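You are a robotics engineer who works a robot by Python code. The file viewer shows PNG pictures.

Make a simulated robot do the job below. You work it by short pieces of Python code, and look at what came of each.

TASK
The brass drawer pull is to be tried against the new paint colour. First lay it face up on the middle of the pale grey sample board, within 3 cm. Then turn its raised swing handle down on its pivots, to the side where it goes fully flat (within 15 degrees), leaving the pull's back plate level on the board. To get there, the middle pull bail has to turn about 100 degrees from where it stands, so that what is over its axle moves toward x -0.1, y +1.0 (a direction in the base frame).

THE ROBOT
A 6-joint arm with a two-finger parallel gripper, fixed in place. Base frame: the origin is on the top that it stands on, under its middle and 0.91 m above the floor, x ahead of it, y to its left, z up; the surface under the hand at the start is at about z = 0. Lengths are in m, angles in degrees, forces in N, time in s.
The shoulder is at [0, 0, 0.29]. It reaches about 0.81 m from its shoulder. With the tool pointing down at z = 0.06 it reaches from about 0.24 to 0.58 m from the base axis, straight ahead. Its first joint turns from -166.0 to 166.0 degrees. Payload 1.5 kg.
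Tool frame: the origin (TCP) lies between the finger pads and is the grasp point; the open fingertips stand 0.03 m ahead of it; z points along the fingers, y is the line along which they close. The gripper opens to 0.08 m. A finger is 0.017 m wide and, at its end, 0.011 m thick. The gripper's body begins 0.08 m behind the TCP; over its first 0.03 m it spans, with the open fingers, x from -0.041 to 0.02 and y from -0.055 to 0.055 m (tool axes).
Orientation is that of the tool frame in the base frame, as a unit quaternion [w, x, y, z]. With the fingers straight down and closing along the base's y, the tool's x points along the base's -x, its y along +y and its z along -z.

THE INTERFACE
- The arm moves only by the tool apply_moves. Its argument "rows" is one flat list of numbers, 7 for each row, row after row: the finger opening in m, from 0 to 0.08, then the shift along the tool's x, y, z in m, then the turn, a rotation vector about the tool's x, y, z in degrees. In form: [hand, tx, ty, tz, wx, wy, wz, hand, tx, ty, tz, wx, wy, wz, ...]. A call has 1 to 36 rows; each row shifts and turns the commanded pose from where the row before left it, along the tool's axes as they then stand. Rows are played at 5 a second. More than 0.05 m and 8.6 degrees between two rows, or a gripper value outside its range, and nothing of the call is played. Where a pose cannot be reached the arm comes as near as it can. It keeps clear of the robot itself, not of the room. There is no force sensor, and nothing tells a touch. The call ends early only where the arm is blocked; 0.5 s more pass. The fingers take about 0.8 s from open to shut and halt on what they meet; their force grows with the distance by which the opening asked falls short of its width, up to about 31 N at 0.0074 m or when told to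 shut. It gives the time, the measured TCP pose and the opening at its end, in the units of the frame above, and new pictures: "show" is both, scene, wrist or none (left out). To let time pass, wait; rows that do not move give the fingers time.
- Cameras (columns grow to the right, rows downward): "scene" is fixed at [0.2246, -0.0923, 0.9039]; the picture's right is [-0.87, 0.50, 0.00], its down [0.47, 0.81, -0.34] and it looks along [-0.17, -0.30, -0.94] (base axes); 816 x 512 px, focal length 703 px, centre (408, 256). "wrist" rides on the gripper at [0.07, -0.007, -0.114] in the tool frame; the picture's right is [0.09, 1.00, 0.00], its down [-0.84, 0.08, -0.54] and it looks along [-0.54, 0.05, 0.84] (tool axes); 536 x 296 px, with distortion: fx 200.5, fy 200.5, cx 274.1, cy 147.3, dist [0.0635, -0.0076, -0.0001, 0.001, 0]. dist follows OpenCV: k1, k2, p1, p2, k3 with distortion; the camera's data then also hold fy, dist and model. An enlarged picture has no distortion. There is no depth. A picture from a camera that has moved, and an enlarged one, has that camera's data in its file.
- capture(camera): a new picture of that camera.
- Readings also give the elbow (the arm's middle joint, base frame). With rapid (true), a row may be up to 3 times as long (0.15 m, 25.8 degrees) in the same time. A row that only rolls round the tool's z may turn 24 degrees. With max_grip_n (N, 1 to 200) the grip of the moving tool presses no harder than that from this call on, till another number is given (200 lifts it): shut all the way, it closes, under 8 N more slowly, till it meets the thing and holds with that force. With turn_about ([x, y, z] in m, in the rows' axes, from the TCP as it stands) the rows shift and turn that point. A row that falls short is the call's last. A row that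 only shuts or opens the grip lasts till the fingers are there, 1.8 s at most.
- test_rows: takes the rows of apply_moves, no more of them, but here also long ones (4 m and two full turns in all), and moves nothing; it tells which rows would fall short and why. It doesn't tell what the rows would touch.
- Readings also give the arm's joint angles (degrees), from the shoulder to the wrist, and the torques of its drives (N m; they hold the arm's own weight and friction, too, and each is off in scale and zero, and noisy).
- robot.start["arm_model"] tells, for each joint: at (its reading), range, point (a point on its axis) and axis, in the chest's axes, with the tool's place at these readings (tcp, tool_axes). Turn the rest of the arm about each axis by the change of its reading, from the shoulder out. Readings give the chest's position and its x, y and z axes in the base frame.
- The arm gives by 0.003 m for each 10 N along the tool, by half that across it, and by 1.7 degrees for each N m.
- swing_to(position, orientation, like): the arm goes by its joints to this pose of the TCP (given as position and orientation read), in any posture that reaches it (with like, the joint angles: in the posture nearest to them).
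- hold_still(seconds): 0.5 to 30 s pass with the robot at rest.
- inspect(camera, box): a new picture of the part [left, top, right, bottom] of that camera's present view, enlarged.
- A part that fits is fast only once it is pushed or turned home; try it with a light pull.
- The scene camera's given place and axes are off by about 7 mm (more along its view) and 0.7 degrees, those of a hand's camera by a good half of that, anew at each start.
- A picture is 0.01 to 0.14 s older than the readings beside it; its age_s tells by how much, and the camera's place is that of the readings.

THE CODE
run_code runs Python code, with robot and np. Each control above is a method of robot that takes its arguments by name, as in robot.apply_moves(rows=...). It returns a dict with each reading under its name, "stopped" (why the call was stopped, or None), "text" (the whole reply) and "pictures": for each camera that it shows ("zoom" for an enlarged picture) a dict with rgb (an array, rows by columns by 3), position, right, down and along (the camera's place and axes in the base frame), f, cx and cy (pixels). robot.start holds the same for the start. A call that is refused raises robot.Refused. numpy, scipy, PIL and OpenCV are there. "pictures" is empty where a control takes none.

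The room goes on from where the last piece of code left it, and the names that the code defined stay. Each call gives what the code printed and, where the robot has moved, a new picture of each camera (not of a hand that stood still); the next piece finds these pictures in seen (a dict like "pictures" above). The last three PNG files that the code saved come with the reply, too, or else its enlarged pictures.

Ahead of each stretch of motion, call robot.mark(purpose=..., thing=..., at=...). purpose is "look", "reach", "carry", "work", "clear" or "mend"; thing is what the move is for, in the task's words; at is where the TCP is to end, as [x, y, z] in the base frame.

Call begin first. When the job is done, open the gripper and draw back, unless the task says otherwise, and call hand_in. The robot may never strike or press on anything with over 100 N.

Request:
begin()

```text
The code runs in /workdir/runs/start0.
time_s: 0.0
position: [-0.1314, -0.3935, 0.2879]
orientation: [-0.001, 0.002, 1.0, -0.001]
gripper_width: 0.0801
joint angles: [108.5, 21.3, 0.0, 84.2, -26.1, 88.6, -134.4]
joint torques: [0.57, -9.26, 0.05, -4.02, 0.0, -0.11, 0.03]
elbow: [-0.0404, -0.1303, 0.5591]
chest position: [0.0002, -0.0008, 0.2893]
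chest axes: [[1.0, 0.0, 0.0], [0.0, 1.0, 0.0], [0.0, 0.0, 1.0]]
at 0 s; pictures: scene, wrist
```

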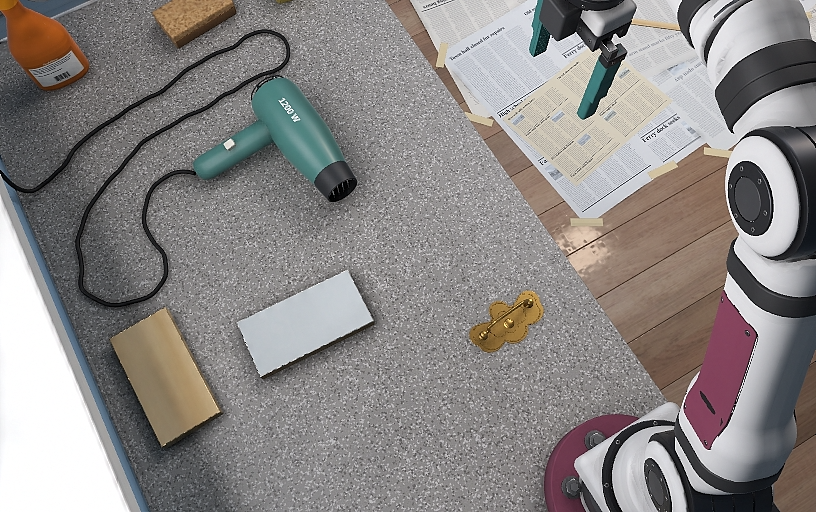

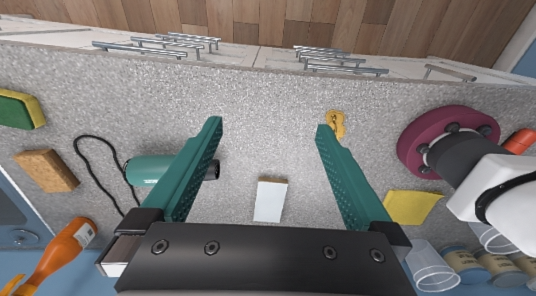

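```python
print(robot.start.keys())
for k,v in robot.start.items():
    if k not in('pictures',): print(k, v)
for k,p in robot.start['pictures'].items():
    print(k,{a:b for a,b in p.items() if a!='rgb'})
r=robot.inspect(camera='scene',box=[450,275,570,365])
z1=r['pictures']['zoom']; print({a:b for a,b in z1.items() if a!='rgb'}, z1['rgb'].shape)
r=robot.inspect(camera='scene',box=[220,255,400,390])
z2=r['pictures']['zoom']
r=robot.inspect(camera='wrist',box=[300,95,370,150])
z3=r['pictures']['zoom']
```

```text
dict_keys(['stopped', 'text', 'time_s', 'position', 'orientation', 'gripper_width', 'joint angles', 'joint torques', 'elbow', 'chest position', 'chest axes', 'pictures', 'arm_model'])
stopped None
text time_s: 0.0
position: [-0.1314, -0.3935, 0.2879]
orientation: [-0.001, 0.002, 1.0, -0.001]
gripper_width: 0.0801
joint angles: [108.5, 21.3, 0.0, 84.2, -26.1, 88.6, -134.4]
joint torques: [0.57, -9.26, 0.05, -4.02, 0.0, -0.11, 0.03]
elbow: [-0.0404, -0.1303, 0.5591]
chest position: [0.0002, -0.0008, 0.2893]
chest axes: [[1.0, 0.0, 0.0], [0.0, 1.0, 0.0], [0.0, 0.0, 1.0]]
time_s 0.0
position [-0.1314, -0.3935, 0.2879]
orientation [-0.001, 0.002, 1.0, -0.001]
gripper_width 0.0801
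joint angles [108.5, 21.3, 0.0, 84.2, -26.1, 88.6, -134.4]
joint torques [0.57, -9.26, 0.05, -4.02, 0.0, -0.11, 0.03]
elbow [-0.0404, -0.1303, 0.5591]
chest position [0.0002, -0.0008, 0.2893]
chest axes [[1.0, 0.0, 0.0], [0.0, 1.0, 0.0], [0.0, 0.0, 1.0]]
arm_model {'at': [108.5, 21.28, 0.0, 84.2, -26.1, 88.61, -134.37], 'range': [[-164.0, 164.0], [-84.0, 118.0], [0.0, 0.0], [2.0, 147.0], [-164.0, 164.0], [-164.0, 164.0], [-172.0, 172.0]], 'point': [[0.0, 0.0, -0.1], [0.0, 0.0, 0.0], [-0.0104, -0.031, 0.0839], [-0.0434, -0.1298, 0.2687], [-0.0734, -0.2193, 0.2737], [-0.1316, -0.3933, 0.2229], [-0.1317, -0.3933, 0.1529]], 'axis': [[0.0, 0.0, -1.0], [0.9483, -0.3173, 0.0], [0.0, 0.0, 0.0], [0.9483, -0.3173, 0.0], [-0.3058, -0.9139, -0.2669], [0.6167, -0.6074, -0.5006], [-0.0018, -0.001, -1.0]], 'slides': [False, False, False, False, False, False, False], 'tcp': [-0.132, -0.3935, -0.0021], 'tool_axes': [[-1.0, 0.0023, 0.0018], [0.0023, 1.0, -0.001], [-0.0018, -0.001, -1.0]]}
scene {'position': array([ 0.2246, -0.0923,  0.9039]), 'right': array([-0.866,  0.5  ,  0.   ]), 'down': array([ 0.47  ,  0.814 , -0.3413]), 'along': array([-0.1707, -0.2956, -0.9399]), 'f': 703.4, 'cx': 408.0, 'cy': 256.0, 'age_s': 0.107}
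wrist {'position': array([-0.2023, -0.3993,  0.4019]), 'right': array([-0.0909,  0.9959, -0.0013]), 'down': array([0.8379, 0.0771, 0.5402]), 'along': array([ 0.5381,  0.048 , -0.8415]), 'f': 200.5, 'cx': 274.1, 'cy': 147.3, 'fy': 200.5, 'dist': array([ 0.0635, -0.0076, -0.0001,  0.001 ,  0.    ]), 'model': 'radial', 'age_s': 0.018}
{'position': array([ 0.2246, -0.0923,  0.9039]), 'right': array([-0.866,  0.5  ,  0.   ]), 'down': array([ 0.47  ,  0.814 , -0.3413]), 'along': array([-0.1707, -0.2956, -0.9399]), 'f': 4001.3, 'cx': -172.3, 'cy': -108.1, 'age_s': 0.107} (512, 816, 3)
at 0 s; pictures: 002_zoom.png, 003_zoom.png, 004_zoom.png
```

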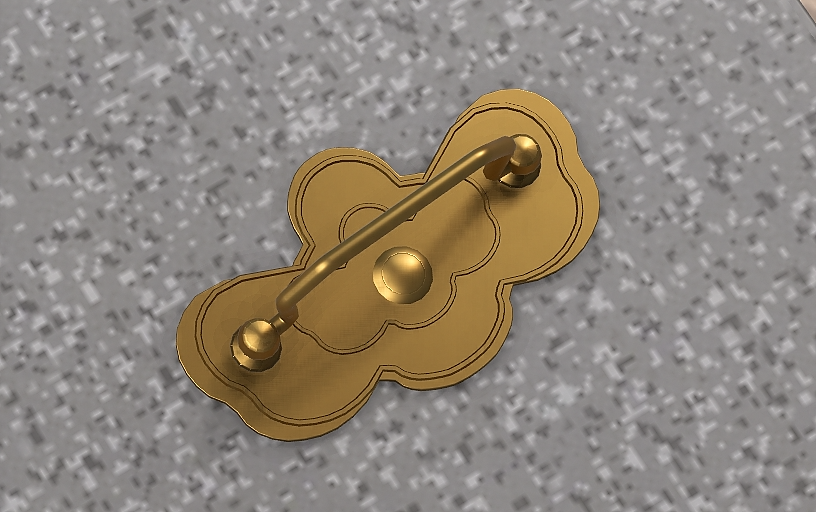

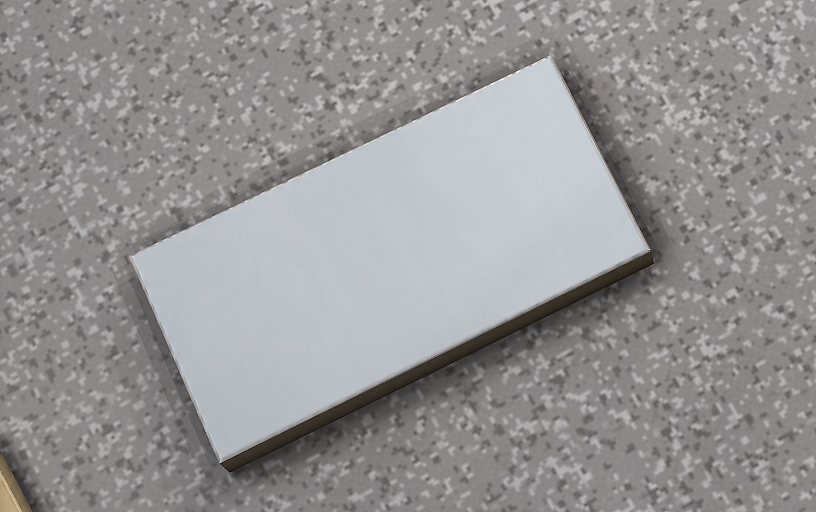

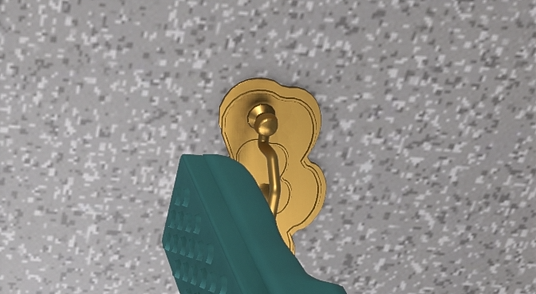

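```python
from scipy.spatial.transform import Rotation as Rot
import cv2
from PIL import Image
def ray(p,u,v):
    if 'dist' in p and p.get('dist') is not None and np.any(p['dist']):
        K=np.array([[p['f'],0,p['cx']],[0,p.get('fy',p['f']),p['cy']],[0,0,1]])
        x,y=cv2.undistortPoints(np.array([[[u,v]]],float),K,np.array(p['dist']))[0,0]
    else:
        x=(u-p['cx'])/p['f']; y=(v-p['cy'])/p['f']
    d=np.array(p['along'])+x*np.array(p['right'])+y*np.array(p['down'])
    return np.array(p['position']),d/np.linalg.norm(d)
def onz(p,u,v,z):
    o,d=ray(p,u,v); return o+d*(z-o[2])/d[2]
def proj(p,X):
    q=np.array(X)-p['position']; z=q@p['along']
    x=q@p['right']/z; y=q@p['down']/z
    if 'dist' in p and p.get('dist') is not None:
        k1,k2,p1,p2,k3=p['dist']; r2=x*x+y*y; s=1+k1*r2+k2*r2*r2
        x,y=x*s+2*p1*x*y+p2*(r2+2*x*x), y*s+p1*(r2+2*y*y)+2*p2*x*y
    return np.array([p['cx']+p['f']*x,p['cy']+p['f']*y])
def tri(*obs):
    A=np.zeros((3,3));b=np.zeros(3)
    rs=[ray(*o) for o in obs]
    for o,d in rs:
        M=np.eye(3)-np.outer(d,d);A+=M;b+=M@o
    X=np.linalg.solve(A,b)
    return X,[np.linalg.norm(np.cross(X-o,d)) for o,d in rs]
np.set_printoptions(precision=4,suppress=True)
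print({a:b for a,b in z3.items() if a!='rgb'}, z3['rgb'].shape)
for n,uv,z in [('ball A',(258,339),.015),('ball B',(523,154),.015),('base A',(256,349),.003),('base B',(517,164),.003),('boss',(402,275),.004),('end A',(205,385),0.002),('end B',(575,135),.002),('lobe-',(330,150),.002),('lobe+',(478,372),.002),('bailmid',(395,215),.04)]:
    print(n,onz(z1,*uv,z))
print(tri((z1,523,154),(z3,267,124)))
print(tri((z1,517,164),(z3,260,116)))
cs=[(131,257),(551,56),(650,250),(221,463)]
for z in (0.012,0.018):
    C=np.array([onz(z2,*c,z) for c in cs]);print(C,C.mean(0))
print(onz(z2,653,263,0),onz(z2,228,473,0))
r=robot.inspect(camera='wrist',box=[235,165,305,235])
z4=r['pictures']['zoom']
```

```text
{'position': array([-0.2023, -0.3993,  0.4019]), 'right': array([-0.0909,  0.9959, -0.0013]), 'down': array([0.8379, 0.0771, 0.5402]), 'along': array([ 0.5381,  0.048 , -0.8415]), 'f': 1075.4, 'cx': -54.3, 'cy': 279.0, 'age_s': 0.018} (294, 536, 3)
ball A [ 0.0325 -0.2294  0.015 ]
ball B [-0.0437 -0.2358  0.015 ]
base A [ 0.0316 -0.2295  0.003 ]
base B [-0.0447 -0.2365  0.003 ]
boss [-0.0067 -0.2273  0.004 ]
end A [ 0.046  -0.2284  0.002 ]
end B [-0.0607 -0.2357  0.002 ]
lobe- [-0.009  -0.2614  0.002 ]
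lobe+ [-0.0099 -0.1996  0.002 ]
bailmid [-0.0036 -0.2343  0.04  ]
(array([-0.0401, -0.2461,  0.0052]), [np.float64(0.010820827331519192), np.float64(0.010820827331519258)])
(array([-0.0399, -0.2465, -0.0033]), [np.float64(0.011179678657474473), np.float64(0.0111796786574745)])
[[ 0.3021 -0.4041  0.012 ]
 [ 0.1424 -0.3962  0.012 ]
 [ 0.1464 -0.317   0.012 ]
 [ 0.3064 -0.3247  0.012 ]] [ 0.2243 -0.3605  0.012 ]
[[ 0.3016 -0.402   0.018 ]
 [ 0.1429 -0.3942  0.018 ]
 [ 0.1469 -0.3155  0.018 ]
 [ 0.3058 -0.3231  0.018 ]] [ 0.2243 -0.3587  0.018 ]
[ 0.1467 -0.3155  0.    ] [ 0.3069 -0.3236  0.    ]
at 0 s; pictures: 005_zoom.png
```

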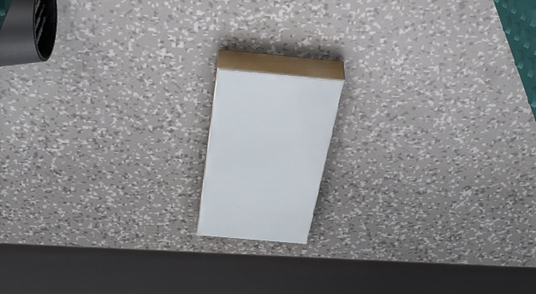

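```python
wc=[(218,68),(344,80),(307,243),(197,235)]
for z in (0.012,0.018):
    C=np.array([onz(z4,*c,z) for c in wc]);print(C,C.mean(0))
print(onz(z4,219,49,0),onz(z4,344,61,0))
print(onz(z3,267,124,.015),onz(z3,260,116,.003))
r=robot.inspect(camera='scene',box=[500,0,660,130])
z5=r['pictures']['zoom']
r=robot.inspect(camera='wrist',box=[170,90,380,210])
z6=r['pictures']['zoom']
R0=Rot.from_quat([0.002,1.0,-0.001,-0.001]).as_matrix();P0=np.array(robot.start['position'])
print(R0)
for s in(1,-1):
    for dx in (-.0085,.0085):
        X=P0+R0@np.array([dx,s*0.04,0.03]); print(s,dx,X,proj(z5,X),proj(z6,X))
```

```text
[[ 0.154  -0.4084  0.012 ]
 [ 0.1566 -0.3307  0.012 ]
 [ 0.3146 -0.337   0.012 ]
 [ 0.3131 -0.4156  0.012 ]] [ 0.2346 -0.3729  0.012 ]
[[ 0.1485 -0.4083  0.018 ]
 [ 0.1511 -0.3318  0.018 ]
 [ 0.3067 -0.338   0.018 ]
 [ 0.3051 -0.4154  0.018 ]] [ 0.2279 -0.3734  0.018 ]
[ 0.1492 -0.4088  0.    ] [ 0.1519 -0.3307  0.    ]
[-0.0382 -0.2586  0.015 ] [-0.0363 -0.2579  0.003 ]
[[-1.     0.004 -0.002]
 [ 0.004  1.    -0.002]
 [ 0.002 -0.002 -1.   ]]
1 -0.0085 [-0.1228 -0.3536  0.2578] [364.4681 429.237 ] [380.2663 117.241 ]
1 0.0085 [-0.1398 -0.3535  0.2578] [416.7931 401.9667] [391.9994  71.2497]
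-1 -0.0085 [-0.1231 -0.4336  0.258 ] [201.6181 211.1908] [140.8453  97.336 ]
-1 0.0085 [-0.1401 -0.4335  0.258 ] [252.9457 185.5611] [138.534   48.9033]
at 0 s; pictures: 006_zoom.png, 007_zoom.png
```

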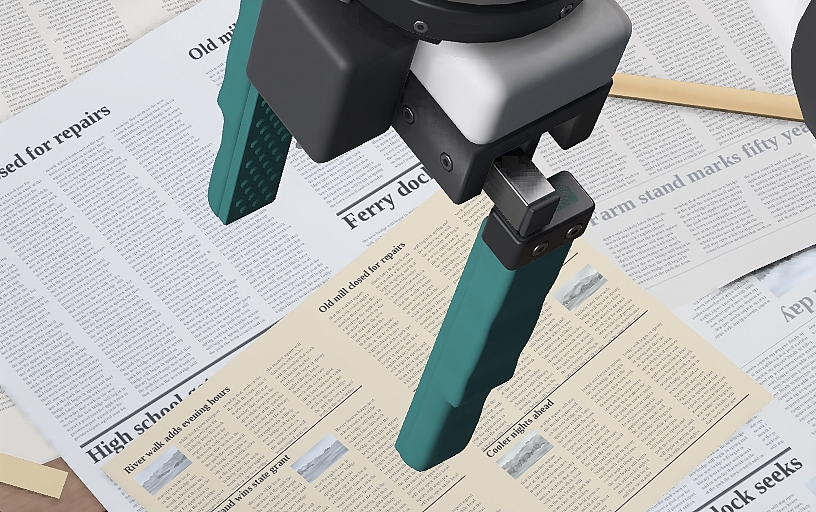

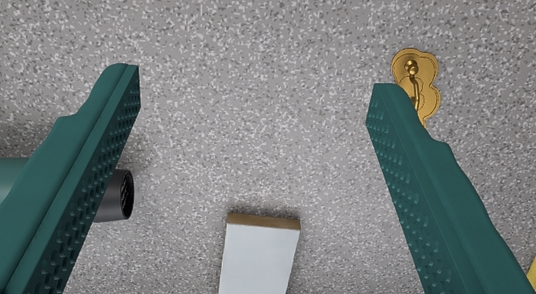

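```python
def insp(cam,box):
    return robot.inspect(camera=cam,box=box)['pictures']['zoom']
S0={}
S0['w_pull']=insp('wrist',[270,70,430,160])
S0['w_mid']=insp('wrist',[200,80,360,170])
S0['w_board']=insp('wrist',[200,150,360,240])
S0['s_pull']=insp('scene',[400,240,620,380])
S0['s_mid']=insp('scene',[330,130,550,270])
S0['s_board']=insp('scene',[210,240,430,380])
S0['w_fl']=insp('wrist',[180,100,260,150])
S0['w_fr']=insp('wrist',[285,105,365,155])
def q2R(q): return Rot.from_quat([q[1],q[2],q[3],q[0]]).as_matrix()
def Rtool(yaw=0,lean_x=0,lean_y=0):
    base=np.diag([-1.,1,-1])
    return Rot.from_euler('z',yaw,degrees=True).as_matrix()@Rot.from_euler('x',lean_x,degrees=True).as_matrix()@Rot.from_euler('y',lean_y,degrees=True).as_matrix()@base
def mkrows(P,R,poses):
    rows=[]
    for (p,Rn,g) in poses:
        t=R.T@(np.array(p)-P); w=Rot.from_matrix(R.T@Rn).as_rotvec(degrees=True)
        rows+= [float(g),*map(float,t),*map(float,w)]
        P=np.array(p);R=Rn
    return rows
Rg=Rtool(4.8)
for tgt in ([-0.002,-0.245,0.06],[-0.002,-0.235,0.06],[-0.002,-0.25,0.055]):
    r=robot.test_rows(rows=mkrows(P0,R0,[([-0.02,-0.26,0.15],Rg,.04),(tgt,Rg,.04),([0.0,-0.25,0.12],Rg,.0),([0.228,-0.37,0.11],Rtool(-2.8),0),([0.228,-0.37,0.07],Rtool(-2.8),0)]))
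    print(r['text'])
```

```text
every row is in reach
every row is in reach
every row is in reach
at 0 s; pictures: scene, wrist, 013_zoom.png, 014_zoom.png, 015_zoom.png
```

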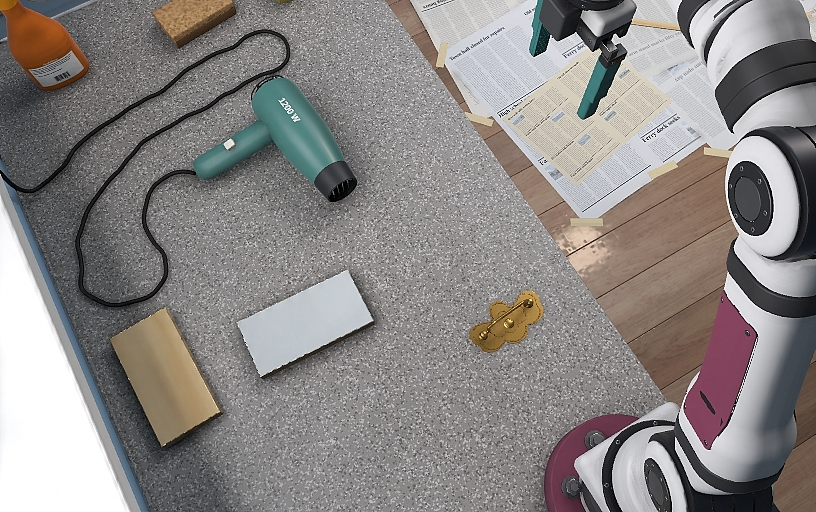

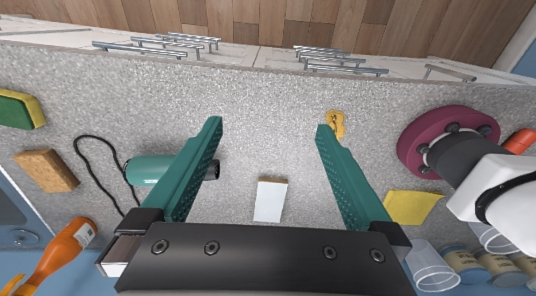

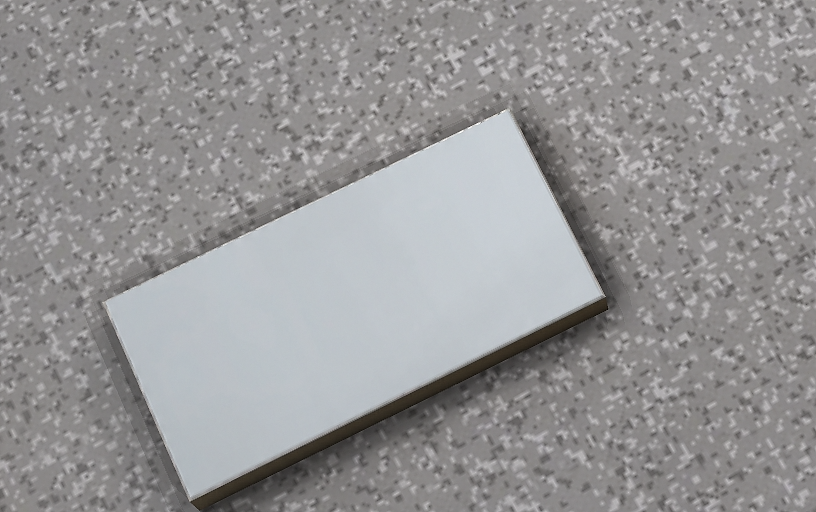

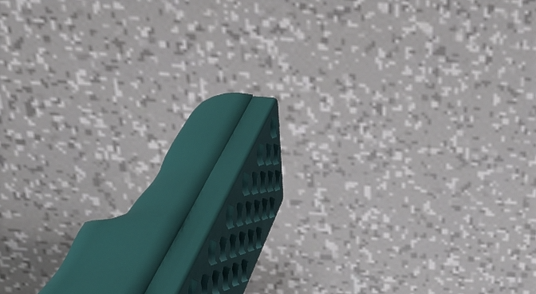

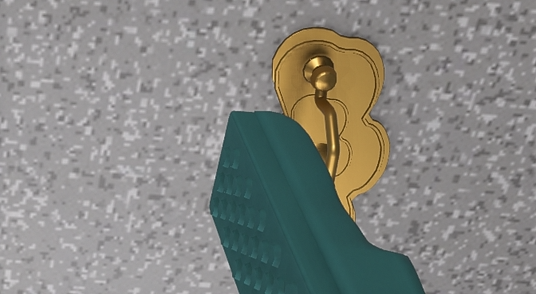

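```python
from scipy.spatial.transform import Slerp
from scipy.interpolate import CubicSpline
cur={'P':P0.copy(),'R':R0.copy(),'g':0.08}
def bez(ctrl,n,R1,g1,ease=True):
    ctrl=[cur['P']]+[np.array(c,float) for c in ctrl]
    sl=Slerp([0,1],Rot.from_matrix([cur['R'],R1]))
    out=[]
    for i in range(1,n+1):
        s=i/n
        if ease: s=0.5*s+0.5*(3*s*s-2*s**3)
        c=list(ctrl)
        while len(c)>1: c=[(1-s)*a+s*b for a,b in zip(c[:-1],c[1:])]
        out.append((c[0],sl(s).as_matrix(),cur['g']+(g1-cur['g'])*s))
    return out
def play(poses,**kw):
    rows=mkrows(cur['P'],cur['R'],poses)
    r=robot.apply_moves(rows=rows,**kw)
    cur['P']=np.array(poses[-1][0]);cur['R']=poses[-1][1];cur['g']=poses[-1][2]
    print(r['text'])
    print('cmd',cur['P'],'err',np.array(r['position'])-cur['P'],'rot err',Rot.from_matrix(q2R(r['orientation'])@cur['R'].T).as_rotvec(degrees=True))
    return r
tgt=[-0.004,-0.25,0.115]
robot.mark(purpose='reach',thing='brass drawer pull',at=[-0.002,-0.25,0.062])
r1=play(bez([[-0.02,-0.27,0.21],tgt],9,Rg,0.05))
S1={}
S1['w_full']=robot.capture(camera='wrist')['pictures']['wrist']
for X in ([-0.002,-0.25,0.02],): print(proj(S1['w_full'],X))
u,v=proj(S1['w_full'],[-0.002,-0.25,0.015])
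S1['w_pull']=insp('wrist',[int(u-95),int(v-55),int(u+95),int(v+55)])
```

```text
time_s: 2.8
position: [-0.0066, -0.2499, 0.1156]
orientation: [0.0, -0.044, 0.999, -0.001]
gripper_width: 0.0501
joint angles: [91.3, 12.7, 0.0, 140.2, -8.0, 31.3, -104.3]
joint torques: [0.22, -5.7, 0.04, -2.57, -0.05, -0.06, 0.05]
elbow: [-0.0019, -0.093, 0.5773]
joints allow a turn about the tool's z of: [270.0, -70.0]
chest position: [0.0002, -0.0008, 0.2893]
chest axes: [[1.0, 0.0, 0.0], [0.0, 1.0, 0.0], [0.0, 0.0, 1.0]]
cmd [-0.004 -0.25   0.115] err [-0.0026  0.0001  0.0006] rot err [-0.1145 -0.0048  0.2438]
[273.1785  97.9764]
at 3 s; pictures: scene, wrist, 022_zoom.png
```

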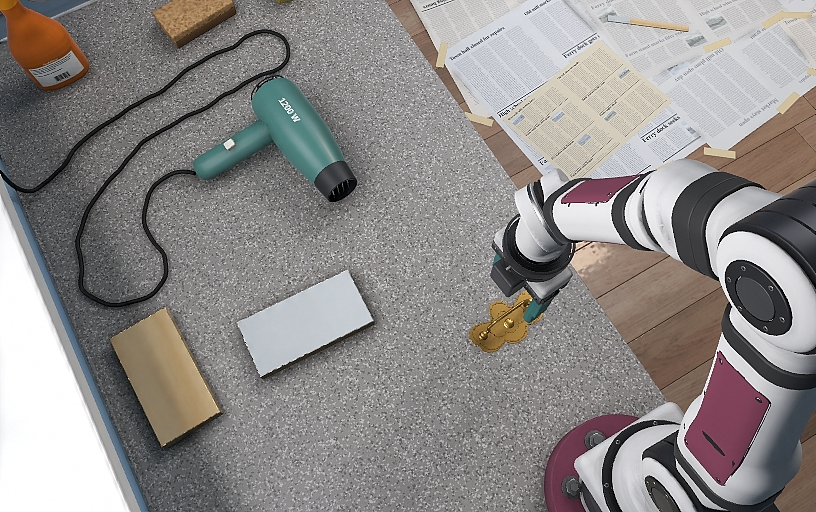

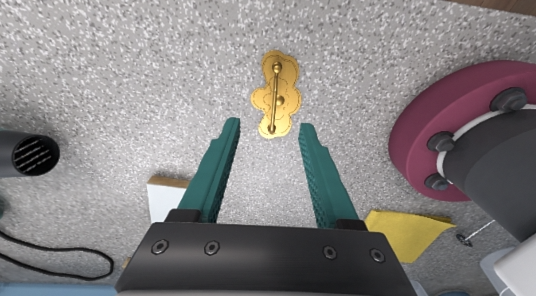

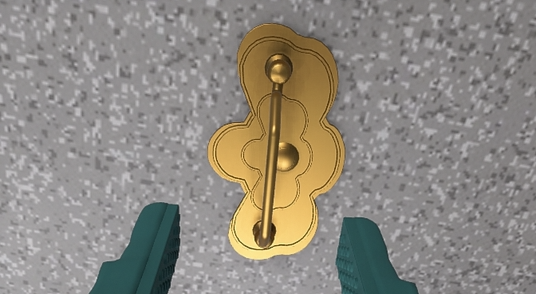

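```python
S1['w_a']=insp('wrist',[230,45,320,95])
S1['w_b']=insp('wrist',[230,90,320,140])
S1['w_left']=insp('wrist',[80,30,260,130])
S1['w_right']=insp('wrist',[230,30,410,130])
S1['w_low']=insp('wrist',[190,125,370,225])
S1['w_board']=insp('wrist',[70,125,250,225])
S1['w_fl']=insp('wrist',[195,105,275,150])
S1['w_fr']=insp('wrist',[270,110,350,155])
S1['s_pull']=insp('scene',[450,250,590,365])
pose0=(P0,R0); pose1=(np.array(r1['position']),q2R(r1['orientation']))
res=0.0004
def rect(p,x0=-0.12,x1=0.36,y0=-0.48,y1=-0.08,z=0):
    xs=np.arange(x0,x1,res);ys=np.arange(y0,y1,res)
    X,Y=np.meshgrid(xs,ys)
    Q=np.stack([X,Y,np.full_like(X,z)],-1)-p['position']
    d=Q@p['along'];u=p['cx']+p['f']*(Q@p['right'])/d;v=p['cy']+p['f']*(Q@p['down'])/d
    im=cv2.remap(p['rgb'],u.astype(np.float32),v.astype(np.float32),cv2.INTER_CUBIC)
    h,w=p['rgb'].shape[:2]
    m=(u>2)&(u<w-3)&(v>2)&(v<h-3)
    return im,m
def match(pa,pb,half=35,srch=75,step=40,thr=0.5):
    a,ma=rect(pa);b,mb=rect(pb)
    def pre(i):
        g=cv2.cvtColor(i,cv2.COLOR_RGB2GRAY).astype(np.float32)
        return cv2.GaussianBlur(g,(0,0),1.5)-cv2.GaussianBlur(g,(0,0),8)
    sat=lambda i:(i.max(2).astype(int)-i.min(2))<28
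    ma=ma&sat(a)&(a.max(2)>70)
    A=pre(a);B=pre(b);out=[]
    H,W=A.shape
    for y in range(half+srch,H-half-srch,step):
        for x in range(half+srch,W-half-srch,step):
            if ma[y-half:y+half+1,x-half:x+half+1].mean()<0.995 or not mb[y,x]: continue
            T=A[y-half:y+half+1,x-half:x+half+1]
            c=cv2.matchTemplate(B[y-half-srch:y+half+srch+1,x-half-srch:x+half+srch+1],T,cv2.TM_CCOEFF_NORMED)
            j,i=np.unravel_index(c.argmax(),c.shape)
            if c[j,i]<thr or not(0<i<2*srch and 0<j<2*srch): continue
            di=0.5*(c[j,i-1]-c[j,i+1])/(c[j,i-1]-2*c[j,i]+c[j,i+1]);dj=0.5*(c[j-1,i]-c[j+1,i])/(c[j-1,i]-2*c[j,i]+c[j+1,i])
            xb=x+i-srch+di;yb=y+j-srch+dj
            if mb[int(yb)-half:int(yb)+half+1,int(xb)-half:int(xb)+half+1].mean()<0.99: continue
            Xa=np.array([-0.12+x*res,-0.48+y*res,0]);Xb=np.array([-0.12+xb*res,-0.48+yb*res,0])
            out.append((Xa,Xb,c[j,i]))
    return out
views=[('w0',S0[k]) for k in('w_pull','w_mid','w_board')]+[('w1',S1[k]) for k in('w_left','w_right','w_low','w_board')]+[('s',S0[k]) for k in('s_pull','s_mid','s_board')]
M=[]
for i,(na,pa) in enumerate(views):
    for nb,pb in views[i+1:]:
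        if na==nb: continue
        m=match(pa,pb)
        if len(m)>=2:
            d=np.array([b-a for a,b,c in m]);med=np.median(d,0)
            m=[x for x,dd in zip(m,d) if np.linalg.norm(dd-med)<0.008]
            print(na,nb,len(m),med,d.std(0))
            M+=[(na,pa,a,nb,pb,b) for a,b,c in m]
print(len(M))
Image.fromarray(np.vstack([S1['w_a']['rgb'],S1['w_b']['rgb']])).resize((1072,1176)).save('a.png')
Image.fromarray(np.vstack([S1['w_fl']['rgb'],S1['w_fr']['rgb']])).resize((1072,1176)).save('b.png')
Image.fromarray(S1['s_pull']['rgb']).save('c.png')
print(S1['w_a']['rgb'].shape)
```

```text
w0 w1 26 [0.0051 0.0072 0.    ] [0.0005 0.0003 0.    ]
w0 w1 28 [0.0062 0.0046 0.    ] [0.0005 0.0006 0.    ]
w0 w1 5 [0.0043 0.004  0.    ] [0.0002 0.0002 0.    ]
w0 s 62 [-0.0089  0.0184  0.    ] [0.0012 0.0026 0.    ]
w0 s 23 [-0.0103  0.0169  0.    ] [0.0009 0.0007 0.    ]
w0 w1 47 [0.005  0.0077 0.    ] [0.0005 0.0005 0.    ]
w0 w1 2 [0.0062 0.0061 0.    ] [0.     0.0007 0.    ]
w0 w1 12 [0.0032 0.0077 0.    ] [0.0002 0.0004 0.    ]
w0 s 53 [-0.0081  0.0178  0.    ] [0.0015 0.0014 0.    ]
w0 s 65 [-0.0096  0.0158  0.    ] [0.0012 0.001  0.    ]
w0 s 13 [-0.0068  0.016   0.    ] [0.0005 0.0006 0.    ]
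w0 w1 32 [0.002  0.0059 0.    ] [0.0008 0.0008 0.    ]
w0 w1 42 [0.003  0.0072 0.    ] [0.0076 0.005  0.    ]
w0 s 13 [-0.0054  0.018   0.    ] [0.0006 0.0007 0.    ]
w0 s 7 [-0.0068  0.0147  0.    ] [0.0003 0.0003 0.    ]
w0 s 52 [-0.0054  0.0141  0.    ] [0.0116 0.0053 0.    ]
w1 s 20 [-0.0138  0.0104  0.    ] [0.001 0.001 0.   ]
w1 s 29 [-0.0139  0.0077  0.    ] [0.001 0.001 0.   ]
w1 s 14 [-0.0151  0.018   0.    ] [0.0012 0.0012 0.    ]
w1 s 8 [-0.0085  0.0132  0.    ] [0.0008 0.0006 0.    ]
w1 s 4 [-0.0067  0.0119  0.    ] [0.0006 0.0004 0.    ]
w1 s 7 [-0.01    0.0065  0.    ] [0.0005 0.0003 0.    ]
w1 s 27 [-0.0088  0.0082  0.    ] [0.0093 0.0019 0.    ]
591
(294, 536, 3)
at 3 s; pictures: a.png, b.png, c.png
```

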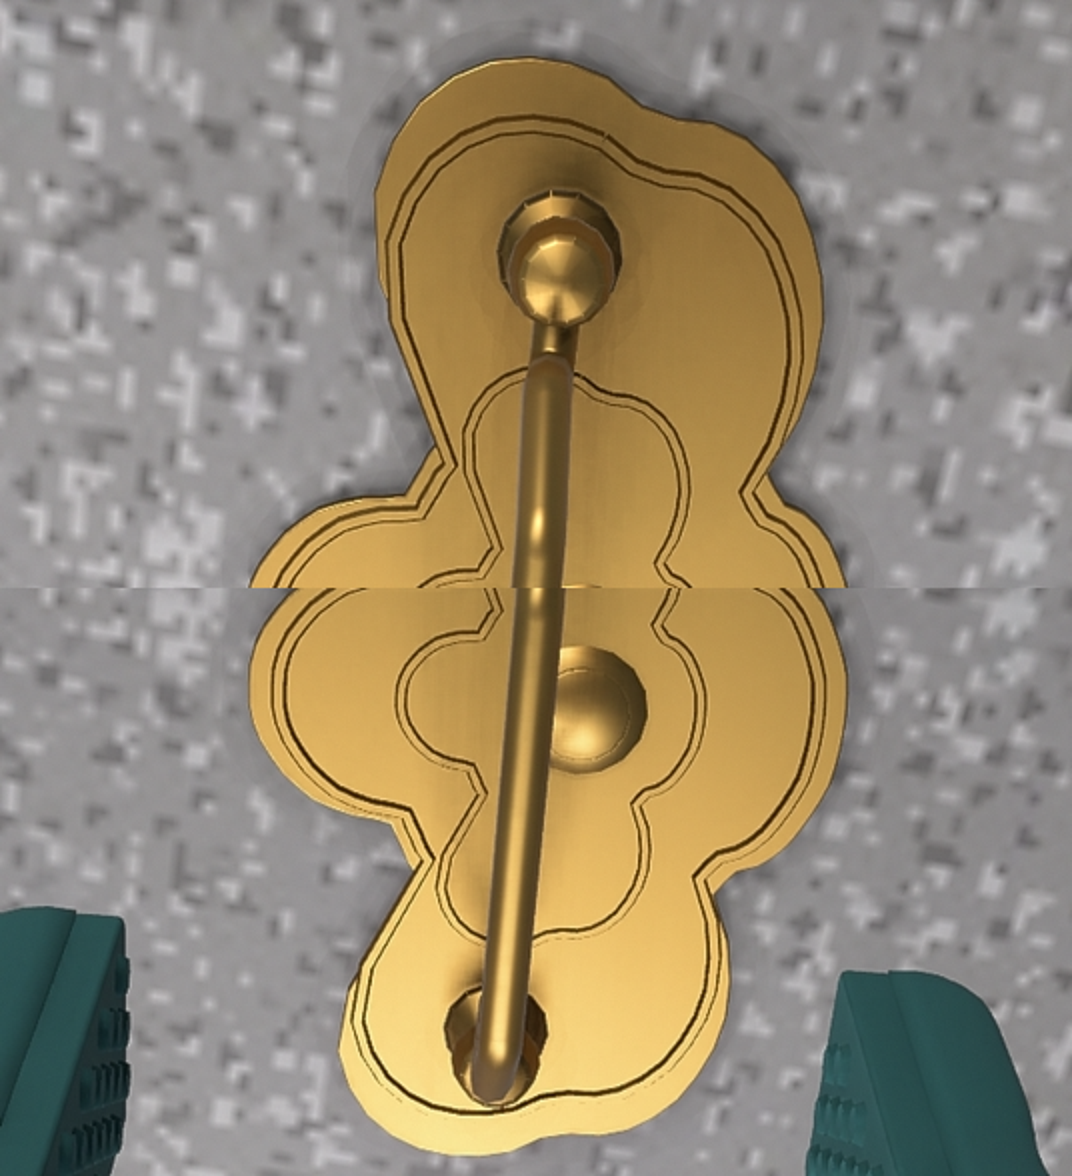

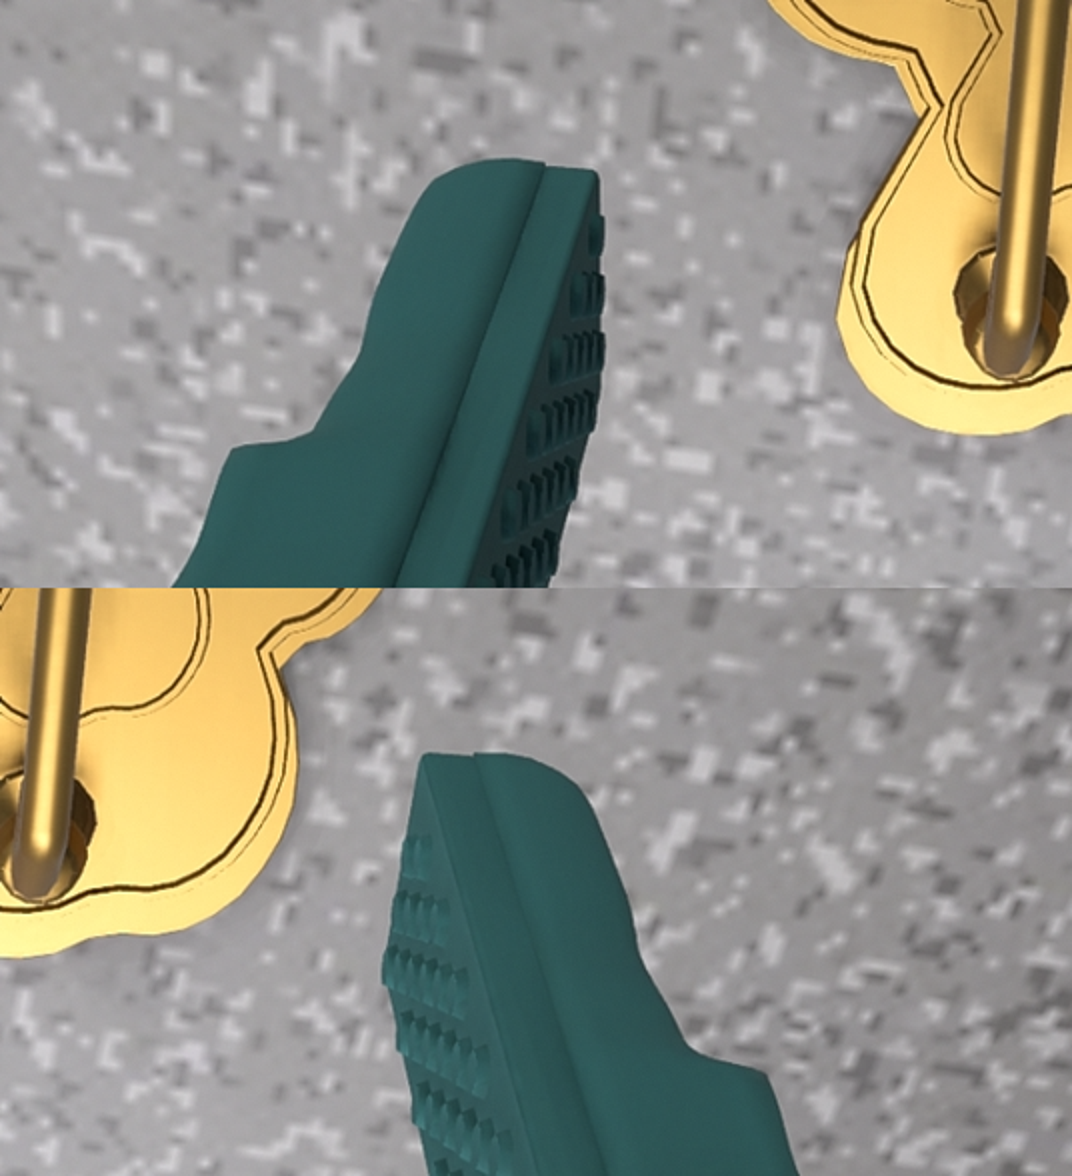

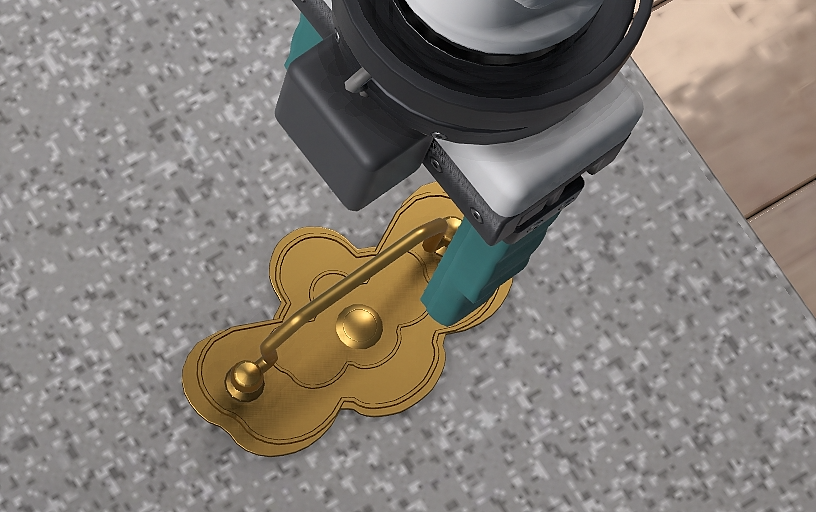

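```python
from scipy.optimize import least_squares
def corr(p,kind,x,pose=None):
    q=dict(p)
    if kind=='s':
        dR=Rot.from_rotvec(x[9:12]).as_matrix(); q['position']=p['position']+x[6:9]
    else:
        Rt=pose[1]
        dR=Rt@Rot.from_rotvec(x[3:6]).as_matrix()@Rt.T; q['position']=p['position']+Rt@x[0:3]
    for k in('right','down','along'): q[k]=dR@p[k]
    return q
poses={'w0':pose0,'w1':pose1,'s':None}
obs=[(na,pa,proj(pa,a),nb,pb,proj(pb,b)) for na,pa,a,nb,pb,b in M]
fobs=[('w0',S0['w_fl'],(276,99),-1,.0801),('w0',S0['w_fr'],(232,112),1,.0801),('w1',S1['w_fl'],(298.5,86),-1,.0501),('w1',S1['w_fr'],(211.5,83.5),1,.0501)]
def cam(p,n,x):
    q=corr(p,n[0],x,poses[n])
    if n=='w0':
        dR=Rot.from_rotvec(x[17:20]).as_matrix()
        q['position']=pose0[0]+dR@(q['position']-pose0[0])+x[14:17]
        for k in('right','down','along'): q[k]=dR@q[k]
    return q
def fun(x,parts=False):
    cache={}
    def C(p,n):
        if id(p) not in cache: cache[id(p)]=cam(p,n,x)
        return cache[id(p)]
    r=[]
    for na,pa,ua,nb,pb,ub in obs:
        r+=list((onz(C(pa,na),*ua,0)-onz(C(pb,nb),*ub,0))[:2]/0.0005)
    rf=[]
    for n,p,uv,s,g in fobs:
        X=poses[n][0]+poses[n][1]@np.array([x[12],s*(g/2+x[13]),0.03])
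        rf+=list((proj(corr(p,'w',x,poses[n]),X)-uv)/1.5)
    for uv,sx in(((224,224),1),((274,202),-1)):
        X=P0+R0@np.array([-sx*x[12],-(0.04+x[13]),0.03]); rf+=list((proj(corr(z5,'s',x),X)-uv)/4)
    pr=list(x[0:3]/.005)+list(x[3:6]/.008)+list(x[6:9]/.009)+list(x[9:12]/.012)+[(x[12]-.008)/.001,(x[13]-.0005)/.001]+list(x[14:17]/.0005)+list(x[17:20]/.002)
    if parts: return np.array(r),np.array(rf),np.array(pr)
    r=np.array(r); r=np.sign(r)*np.sqrt(np.log1p(r*r))
    return np.concatenate([r*0.5,rf,pr])
x0=np.zeros(20);x0[12]=.008
sol=least_squares(fun,x0,x_scale=0.005);XC=sol.x
print(XC[:3],np.degrees(XC[3:6]),XC[6:9],np.degrees(XC[9:12]),XC[12:14],XC[14:17],np.degrees(XC[17:]))
a,b,c=fun(XC,True);print(np.median(abs(a))*.5,'mm',b,c)
```

```text
[ 0.0121  0.0013 -0.0129] [-0.5822  0.0919  0.6112] [ 0.0036 -0.0003  0.0003] [-0.7663 -0.1795 -0.2978] [0.0075 0.0012] [ 0.001  0.    -0.   ] [ 0.0294  0.0114 -0.0495]
0.049750893941769014 mm [ 0.8634  9.0606 -2.1111  7.7497 -0.9536 -7.2481  1.8356 -7.9672  0.4617
  0.861  -0.7575  0.6114] [ 2.4142  0.2569 -2.5829 -1.2701  0.2005  1.3334  0.4048 -0.0327  0.0343
 -1.1146 -0.261  -0.4331 -0.4712  0.7451  2.0898  0.0959 -0.0241  0.2564
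  0.0997 -0.4317]
at 3 s; pictures: none, as the robot has not moved
```

```python
pw=robot.start['pictures']['wrist']
def camR(p): 
    M_=np.array([p['right'],p['down'],p['along']]).T
    U,_,Vt=np.linalg.svd(M_);return U@Vt
Rm=R0.T@camR(pw); tm=R0.T@(pw['position']-P0); print(tm,Rm.T)
def toolpose(p):
    R=camR(p)@Rm.T; return p['position']-R@tm,R
print(toolpose(S1['w_fl'])[0],toolpose(S1['w_pull'])[0],toolpose(S1['w_full'])[0],pose1[0])
pose1=toolpose(S1['w_fl']);poses['w1']=pose1
sol=least_squares(fun,x0,x_scale=0.005);XC=sol.x
print(XC[:3],np.degrees(XC[3:6]),XC[6:9],np.degrees(XC[9:12]),XC[12:14],XC[14:17],np.degrees(XC[17:]))
a,b,c=fun(XC,True);print(np.median(abs(a))*.5,'mm',b,c)
```

```text
[ 0.0711 -0.0063 -0.1138] [[ 0.0948  0.9955 -0.0005]
 [-0.8366  0.0794 -0.5421]
 [-0.5396  0.0518  0.8403]]
[-0.0028 -0.2495  0.1155] [-0.0028 -0.2495  0.1155] [-0.0028 -0.2495  0.1155] [-0.0066 -0.2499  0.1156]
[ 0.0106  0.0014 -0.0131] [-0.5682  0.1141  0.6797] [0.004  0.0002 0.0012] [-0.7926 -0.271  -0.3429] [0.008  0.0012] [0.0009 0.0002 0.0002] [ 0.0455  0.0065 -0.0421]
0.04889923100721838 mm [ 0.4228  0.5525 -0.4613 -0.7579 -0.5437  0.4067  0.3789 -0.3173  0.5905
  0.6038  0.1254 -0.0531] [ 2.11    0.2859 -2.6195 -1.2397  0.249   1.4829  0.4405  0.0214  0.1329
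 -1.1528 -0.3941 -0.4987  0.043   0.7475  1.7713  0.3815  0.3217  0.3969
  0.0564 -0.3676]
at 3 s; pictures: none, as the robot has not moved
```

```python
def CS(p): return corr(p,'s',XC)
def CW(p): return corr(p,'w',XC,toolpose(p))
def CW0(p): return cam(p,'w0',XC)
wa,wb=CW(S1['w_a']),CW(S1['w_b']); s1=CS(z1); w0=CW0(z3)
print('ballB',tri((s1,523,154),(wa,565/2,281/2),(w0,267,124)))
print('boss',tri((s1,402,273),(wb,585/2,(712-588)/2)))
for n,a,b in [('notch1',(424,174),(wa,440/2,452/2)),('notch2',(512,284),(wa,768/2,484/2)),('notch3',(384,379),(wb,718/2,(878-588)/2)),('notch4',(293,266),(wb,420/2,(860-588)/2))]:
    print(n,tri((s1,*a),b))
for z in(.012,.014,.016): print('ballA',onz(s1,258,339,z),onz(wb,492/2,(1068-588)/2,z),'ballB',onz(s1,523,154,z))
s2=CS(z2);w4=CW0(z4)
for a,b in zip([(551,56),(650,250),(221,463),(131,257)],wc): print(tri((s2,*a),(w4,*b)))
print(onz(s2,653,263,0),onz(s2,228,473,0),onz(w4,219,49,0),onz(w4,344,61,0))
Image.fromarray(z1['rgb'][80:420,180:620]).resize((1320,1020),Image.LANCZOS).save('a.png')
Image.fromarray(S0['w_fr']['rgb'][20:230,250:410]).resize((800,1050),Image.LANCZOS).save('b.png')
```

```text
ballB (array([-0.0382, -0.2476,  0.0102]), [np.float64(0.0002635532905931702), np.float64(0.0005541993625925242), np.float64(0.0003576908539769933)])
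boss (array([-0.0006, -0.2388,  0.0026]), [np.float64(0.0003137401551241666), np.float64(0.0003137401551241415)])
notch1 (array([-0.0181, -0.2565,  0.0022]), [np.float64(8.354067446462333e-05), np.float64(8.354067446458103e-05)])
notch2 (array([-0.0208, -0.2239,  0.0033]), [np.float64(4.4148533665713764e-05), np.float64(4.4148533665690664e-05)])
notch3 (array([ 0.0163, -0.2205,  0.0003]), [np.float64(4.5082306797149236e-05), np.float64(4.508230679722916e-05)])
notch4 (array([ 0.0197, -0.2535,  0.0002]), [np.float64(0.0003518462324867551), np.float64(0.000351846232486715)])
ballA [ 0.0387 -0.2413  0.012 ] [ 0.0375 -0.2422  0.012 ] ballB [-0.0379 -0.2472  0.012 ]
ballA [ 0.0392 -0.2409  0.014 ] [ 0.0365 -0.2423  0.014 ] ballB [-0.0373 -0.2469  0.014 ]
ballA [ 0.0396 -0.2406  0.016 ] [ 0.0354 -0.2425  0.016 ] ballB [-0.0367 -0.2465  0.016 ]
(array([ 0.1488, -0.4073,  0.0185]), [np.float64(4.675157774424816e-05), np.float64(4.675157774428317e-05)])
(array([ 0.1534, -0.3282,  0.0184]), [np.float64(8.255308482091812e-05), np.float64(8.255308482101587e-05)])
(array([ 0.313 , -0.3368,  0.0189]), [np.float64(1.608402241039966e-05), np.float64(1.6084022410304634e-05)])
(array([ 0.3083, -0.4163,  0.0195]), [np.float64(0.00018434347080127067), np.float64(0.00018434347080121627)])
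[ 0.1532 -0.3284  0.    ] [ 0.3142 -0.3377  0.    ] [ 0.1495 -0.4076  0.    ] [ 0.154  -0.3269 -0.    ]
at 3 s; pictures: a.png, b.png
```

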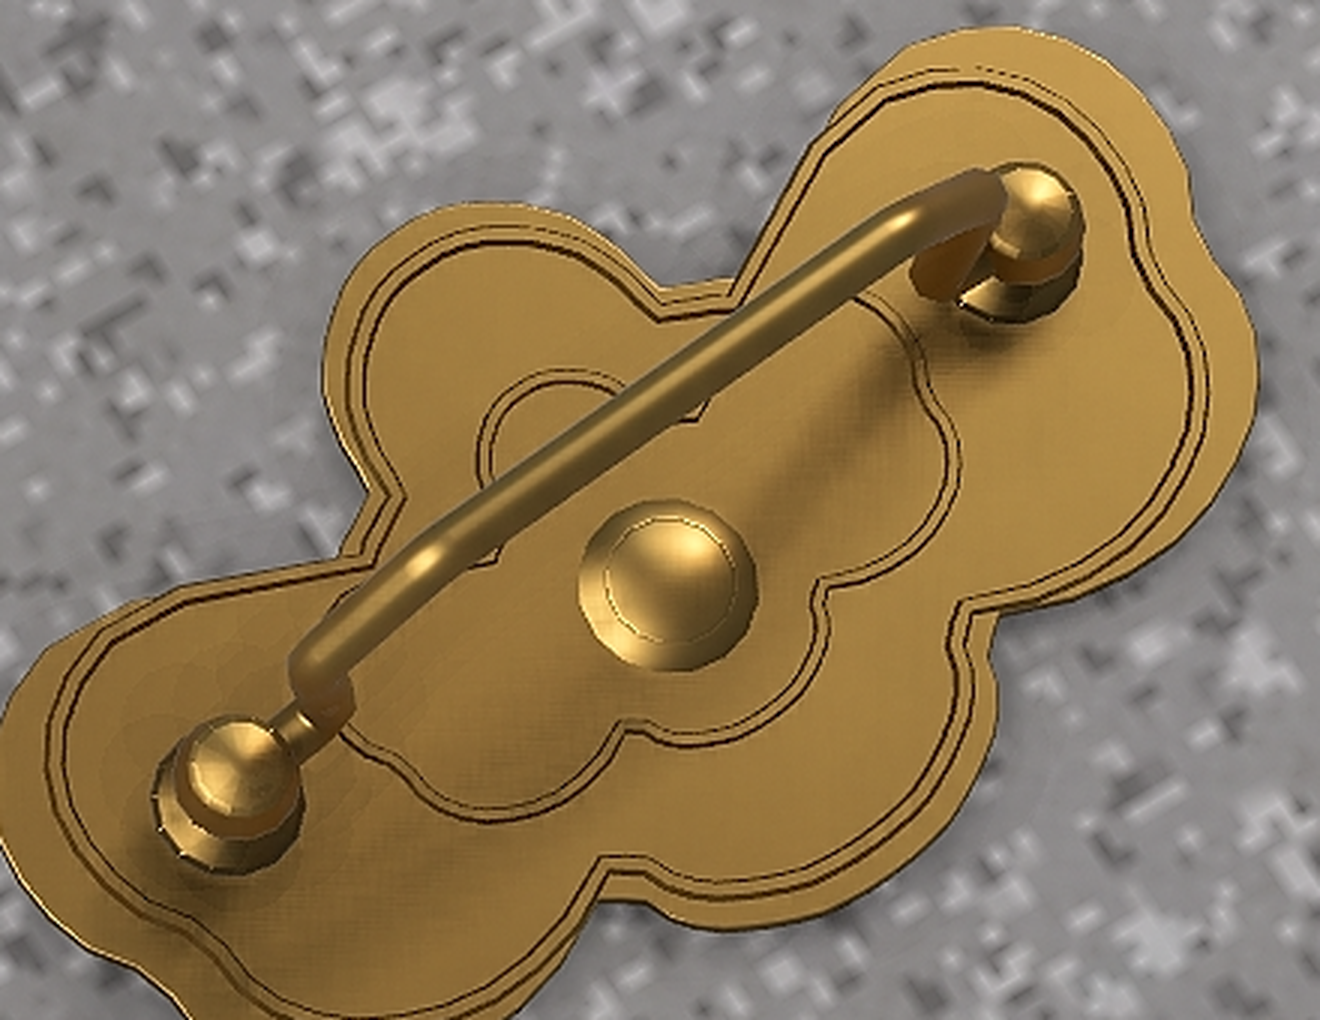

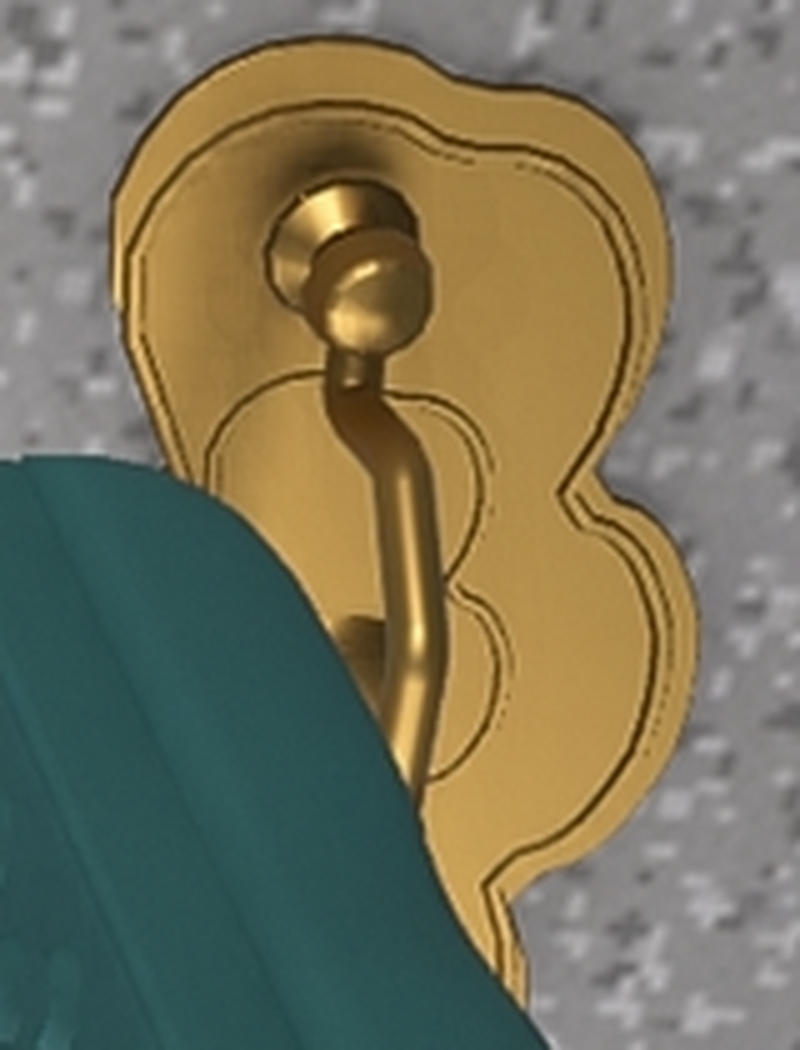

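```python
w0f=CW0(S0['w_fr'])
def plane(p,a,b):
    o,d1=ray(p,*a);_,d2=ray(p,*b);n=np.cross(d1,d2);n/=np.linalg.norm(n);return n,n@o
pl=[plane(s1,(180+480/3,80+524/3),(180+850/3,80+260/3)),plane(wb,(535/2,(650-588)/2),(506/2,(980-588)/2)),plane(w0f,(250+416/5,20+665/5),(250+402/5,20+770/5))]
for x in(-.018,0,.018):
    for idx in([0,1],[0,1,2]):
        A=np.array([pl[i][0][1:] for i in idx]);b=np.array([pl[i][1]-pl[i][0][0]*x for i in idx])
        print(x,idx,np.linalg.lstsq(A,b,rcond=None)[0])
print('cornerB',tri((s1,481.7,154),(wa,540/2,540/2),(w0f,333.2,152)))
print('shoulderB',tri((s1,180+985/3,80+198/3),(wa,548/2,375/2),(w0f,250+400/5,20+470/5)))
print('root B',tri((s1,180+938/3,80+275/3),(w0f,250+354/5,20+392/5)))
print('root A', [onz(s1,180+330/3,80+705/3,z) for z in(.008,.010,.012)])
print('bar dia',25/wb['f']*np.linalg.norm(np.array([0,-.25,.04])-wb['position']))
```

```text
-0.018 [0, 1] [-0.2472  0.0374]
-0.018 [0, 1, 2] [-0.2472  0.0373]
0 [0, 1] [-0.2457  0.037 ]
0 [0, 1, 2] [-0.2456  0.0387]
0.018 [0, 1] [-0.2441  0.0366]
0.018 [0, 1, 2] [-0.2439  0.0402]
cornerB (array([-0.022 , -0.2477,  0.0378]), [np.float64(0.00027752867860271436), np.float64(0.0001326935543554989), np.float64(0.00029861120589393325)])
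shoulderB (array([-0.032 , -0.2483,  0.026 ]), [np.float64(0.00029469432160468783), np.float64(0.0007575506381568291), np.float64(0.0006298116137076093)])
root B (array([-0.0301, -0.2474,  0.0102]), [np.float64(0.00017550962064742504), np.float64(0.0001755096206474114)])
root A [array([ 0.0285, -0.243 ,  0.008 ]), array([ 0.029 , -0.2426,  0.01  ]), array([ 0.0294, -0.2423,  0.012 ])]
bar dia 0.004635971712299908
at 3 s; pictures: none, as the robot has not moved
```

```python
robot.mark(purpose='reach',thing='brass drawer pull (its bail)',at=[0.0,-0.2457,0.059])
gp=np.array([-0.001,-0.2461,0.0585])
ps=bez([[-0.001,-0.2461,0.09],gp],5,Rg,0.026)
ps+=[(gp,Rg,0.0)]
r2=play(ps)
S2={}
S2['w']=insp('wrist',[200,70,340,190])
S2['s']=insp('scene',[450,260,590,365])
print(toolpose(S2['w'])[0])
```

```text
time_s: 4.9
position: [-0.0032, -0.2464, 0.06]
orientation: [-0.001, -0.045, 0.999, 0.002]
gripper_width: 0.0029
joint angles: [90.5, 24.8, 0.0, 142.0, -4.2, 15.4, -99.1]
joint torques: [0.53, -6.52, 0.17, -1.58, 0.0, -0.21, 0.03]
elbow: [-0.001, -0.1524, 0.5508]
joints allow a turn about the tool's z of: [270.0, -70.0]
chest position: [0.0002, -0.0008, 0.2893]
chest axes: [[1.0, 0.0, 0.0], [0.0, 1.0, 0.0], [0.0, 0.0, 1.0]]
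cmd [-0.001  -0.2461  0.0585] err [-0.0022 -0.0003  0.0015] rot err [0.2242 0.1241 0.3583]
[-0.0006 -0.2456  0.0588]
at 5 s; pictures: scene, wrist, 034_zoom.png, 035_zoom.png
```

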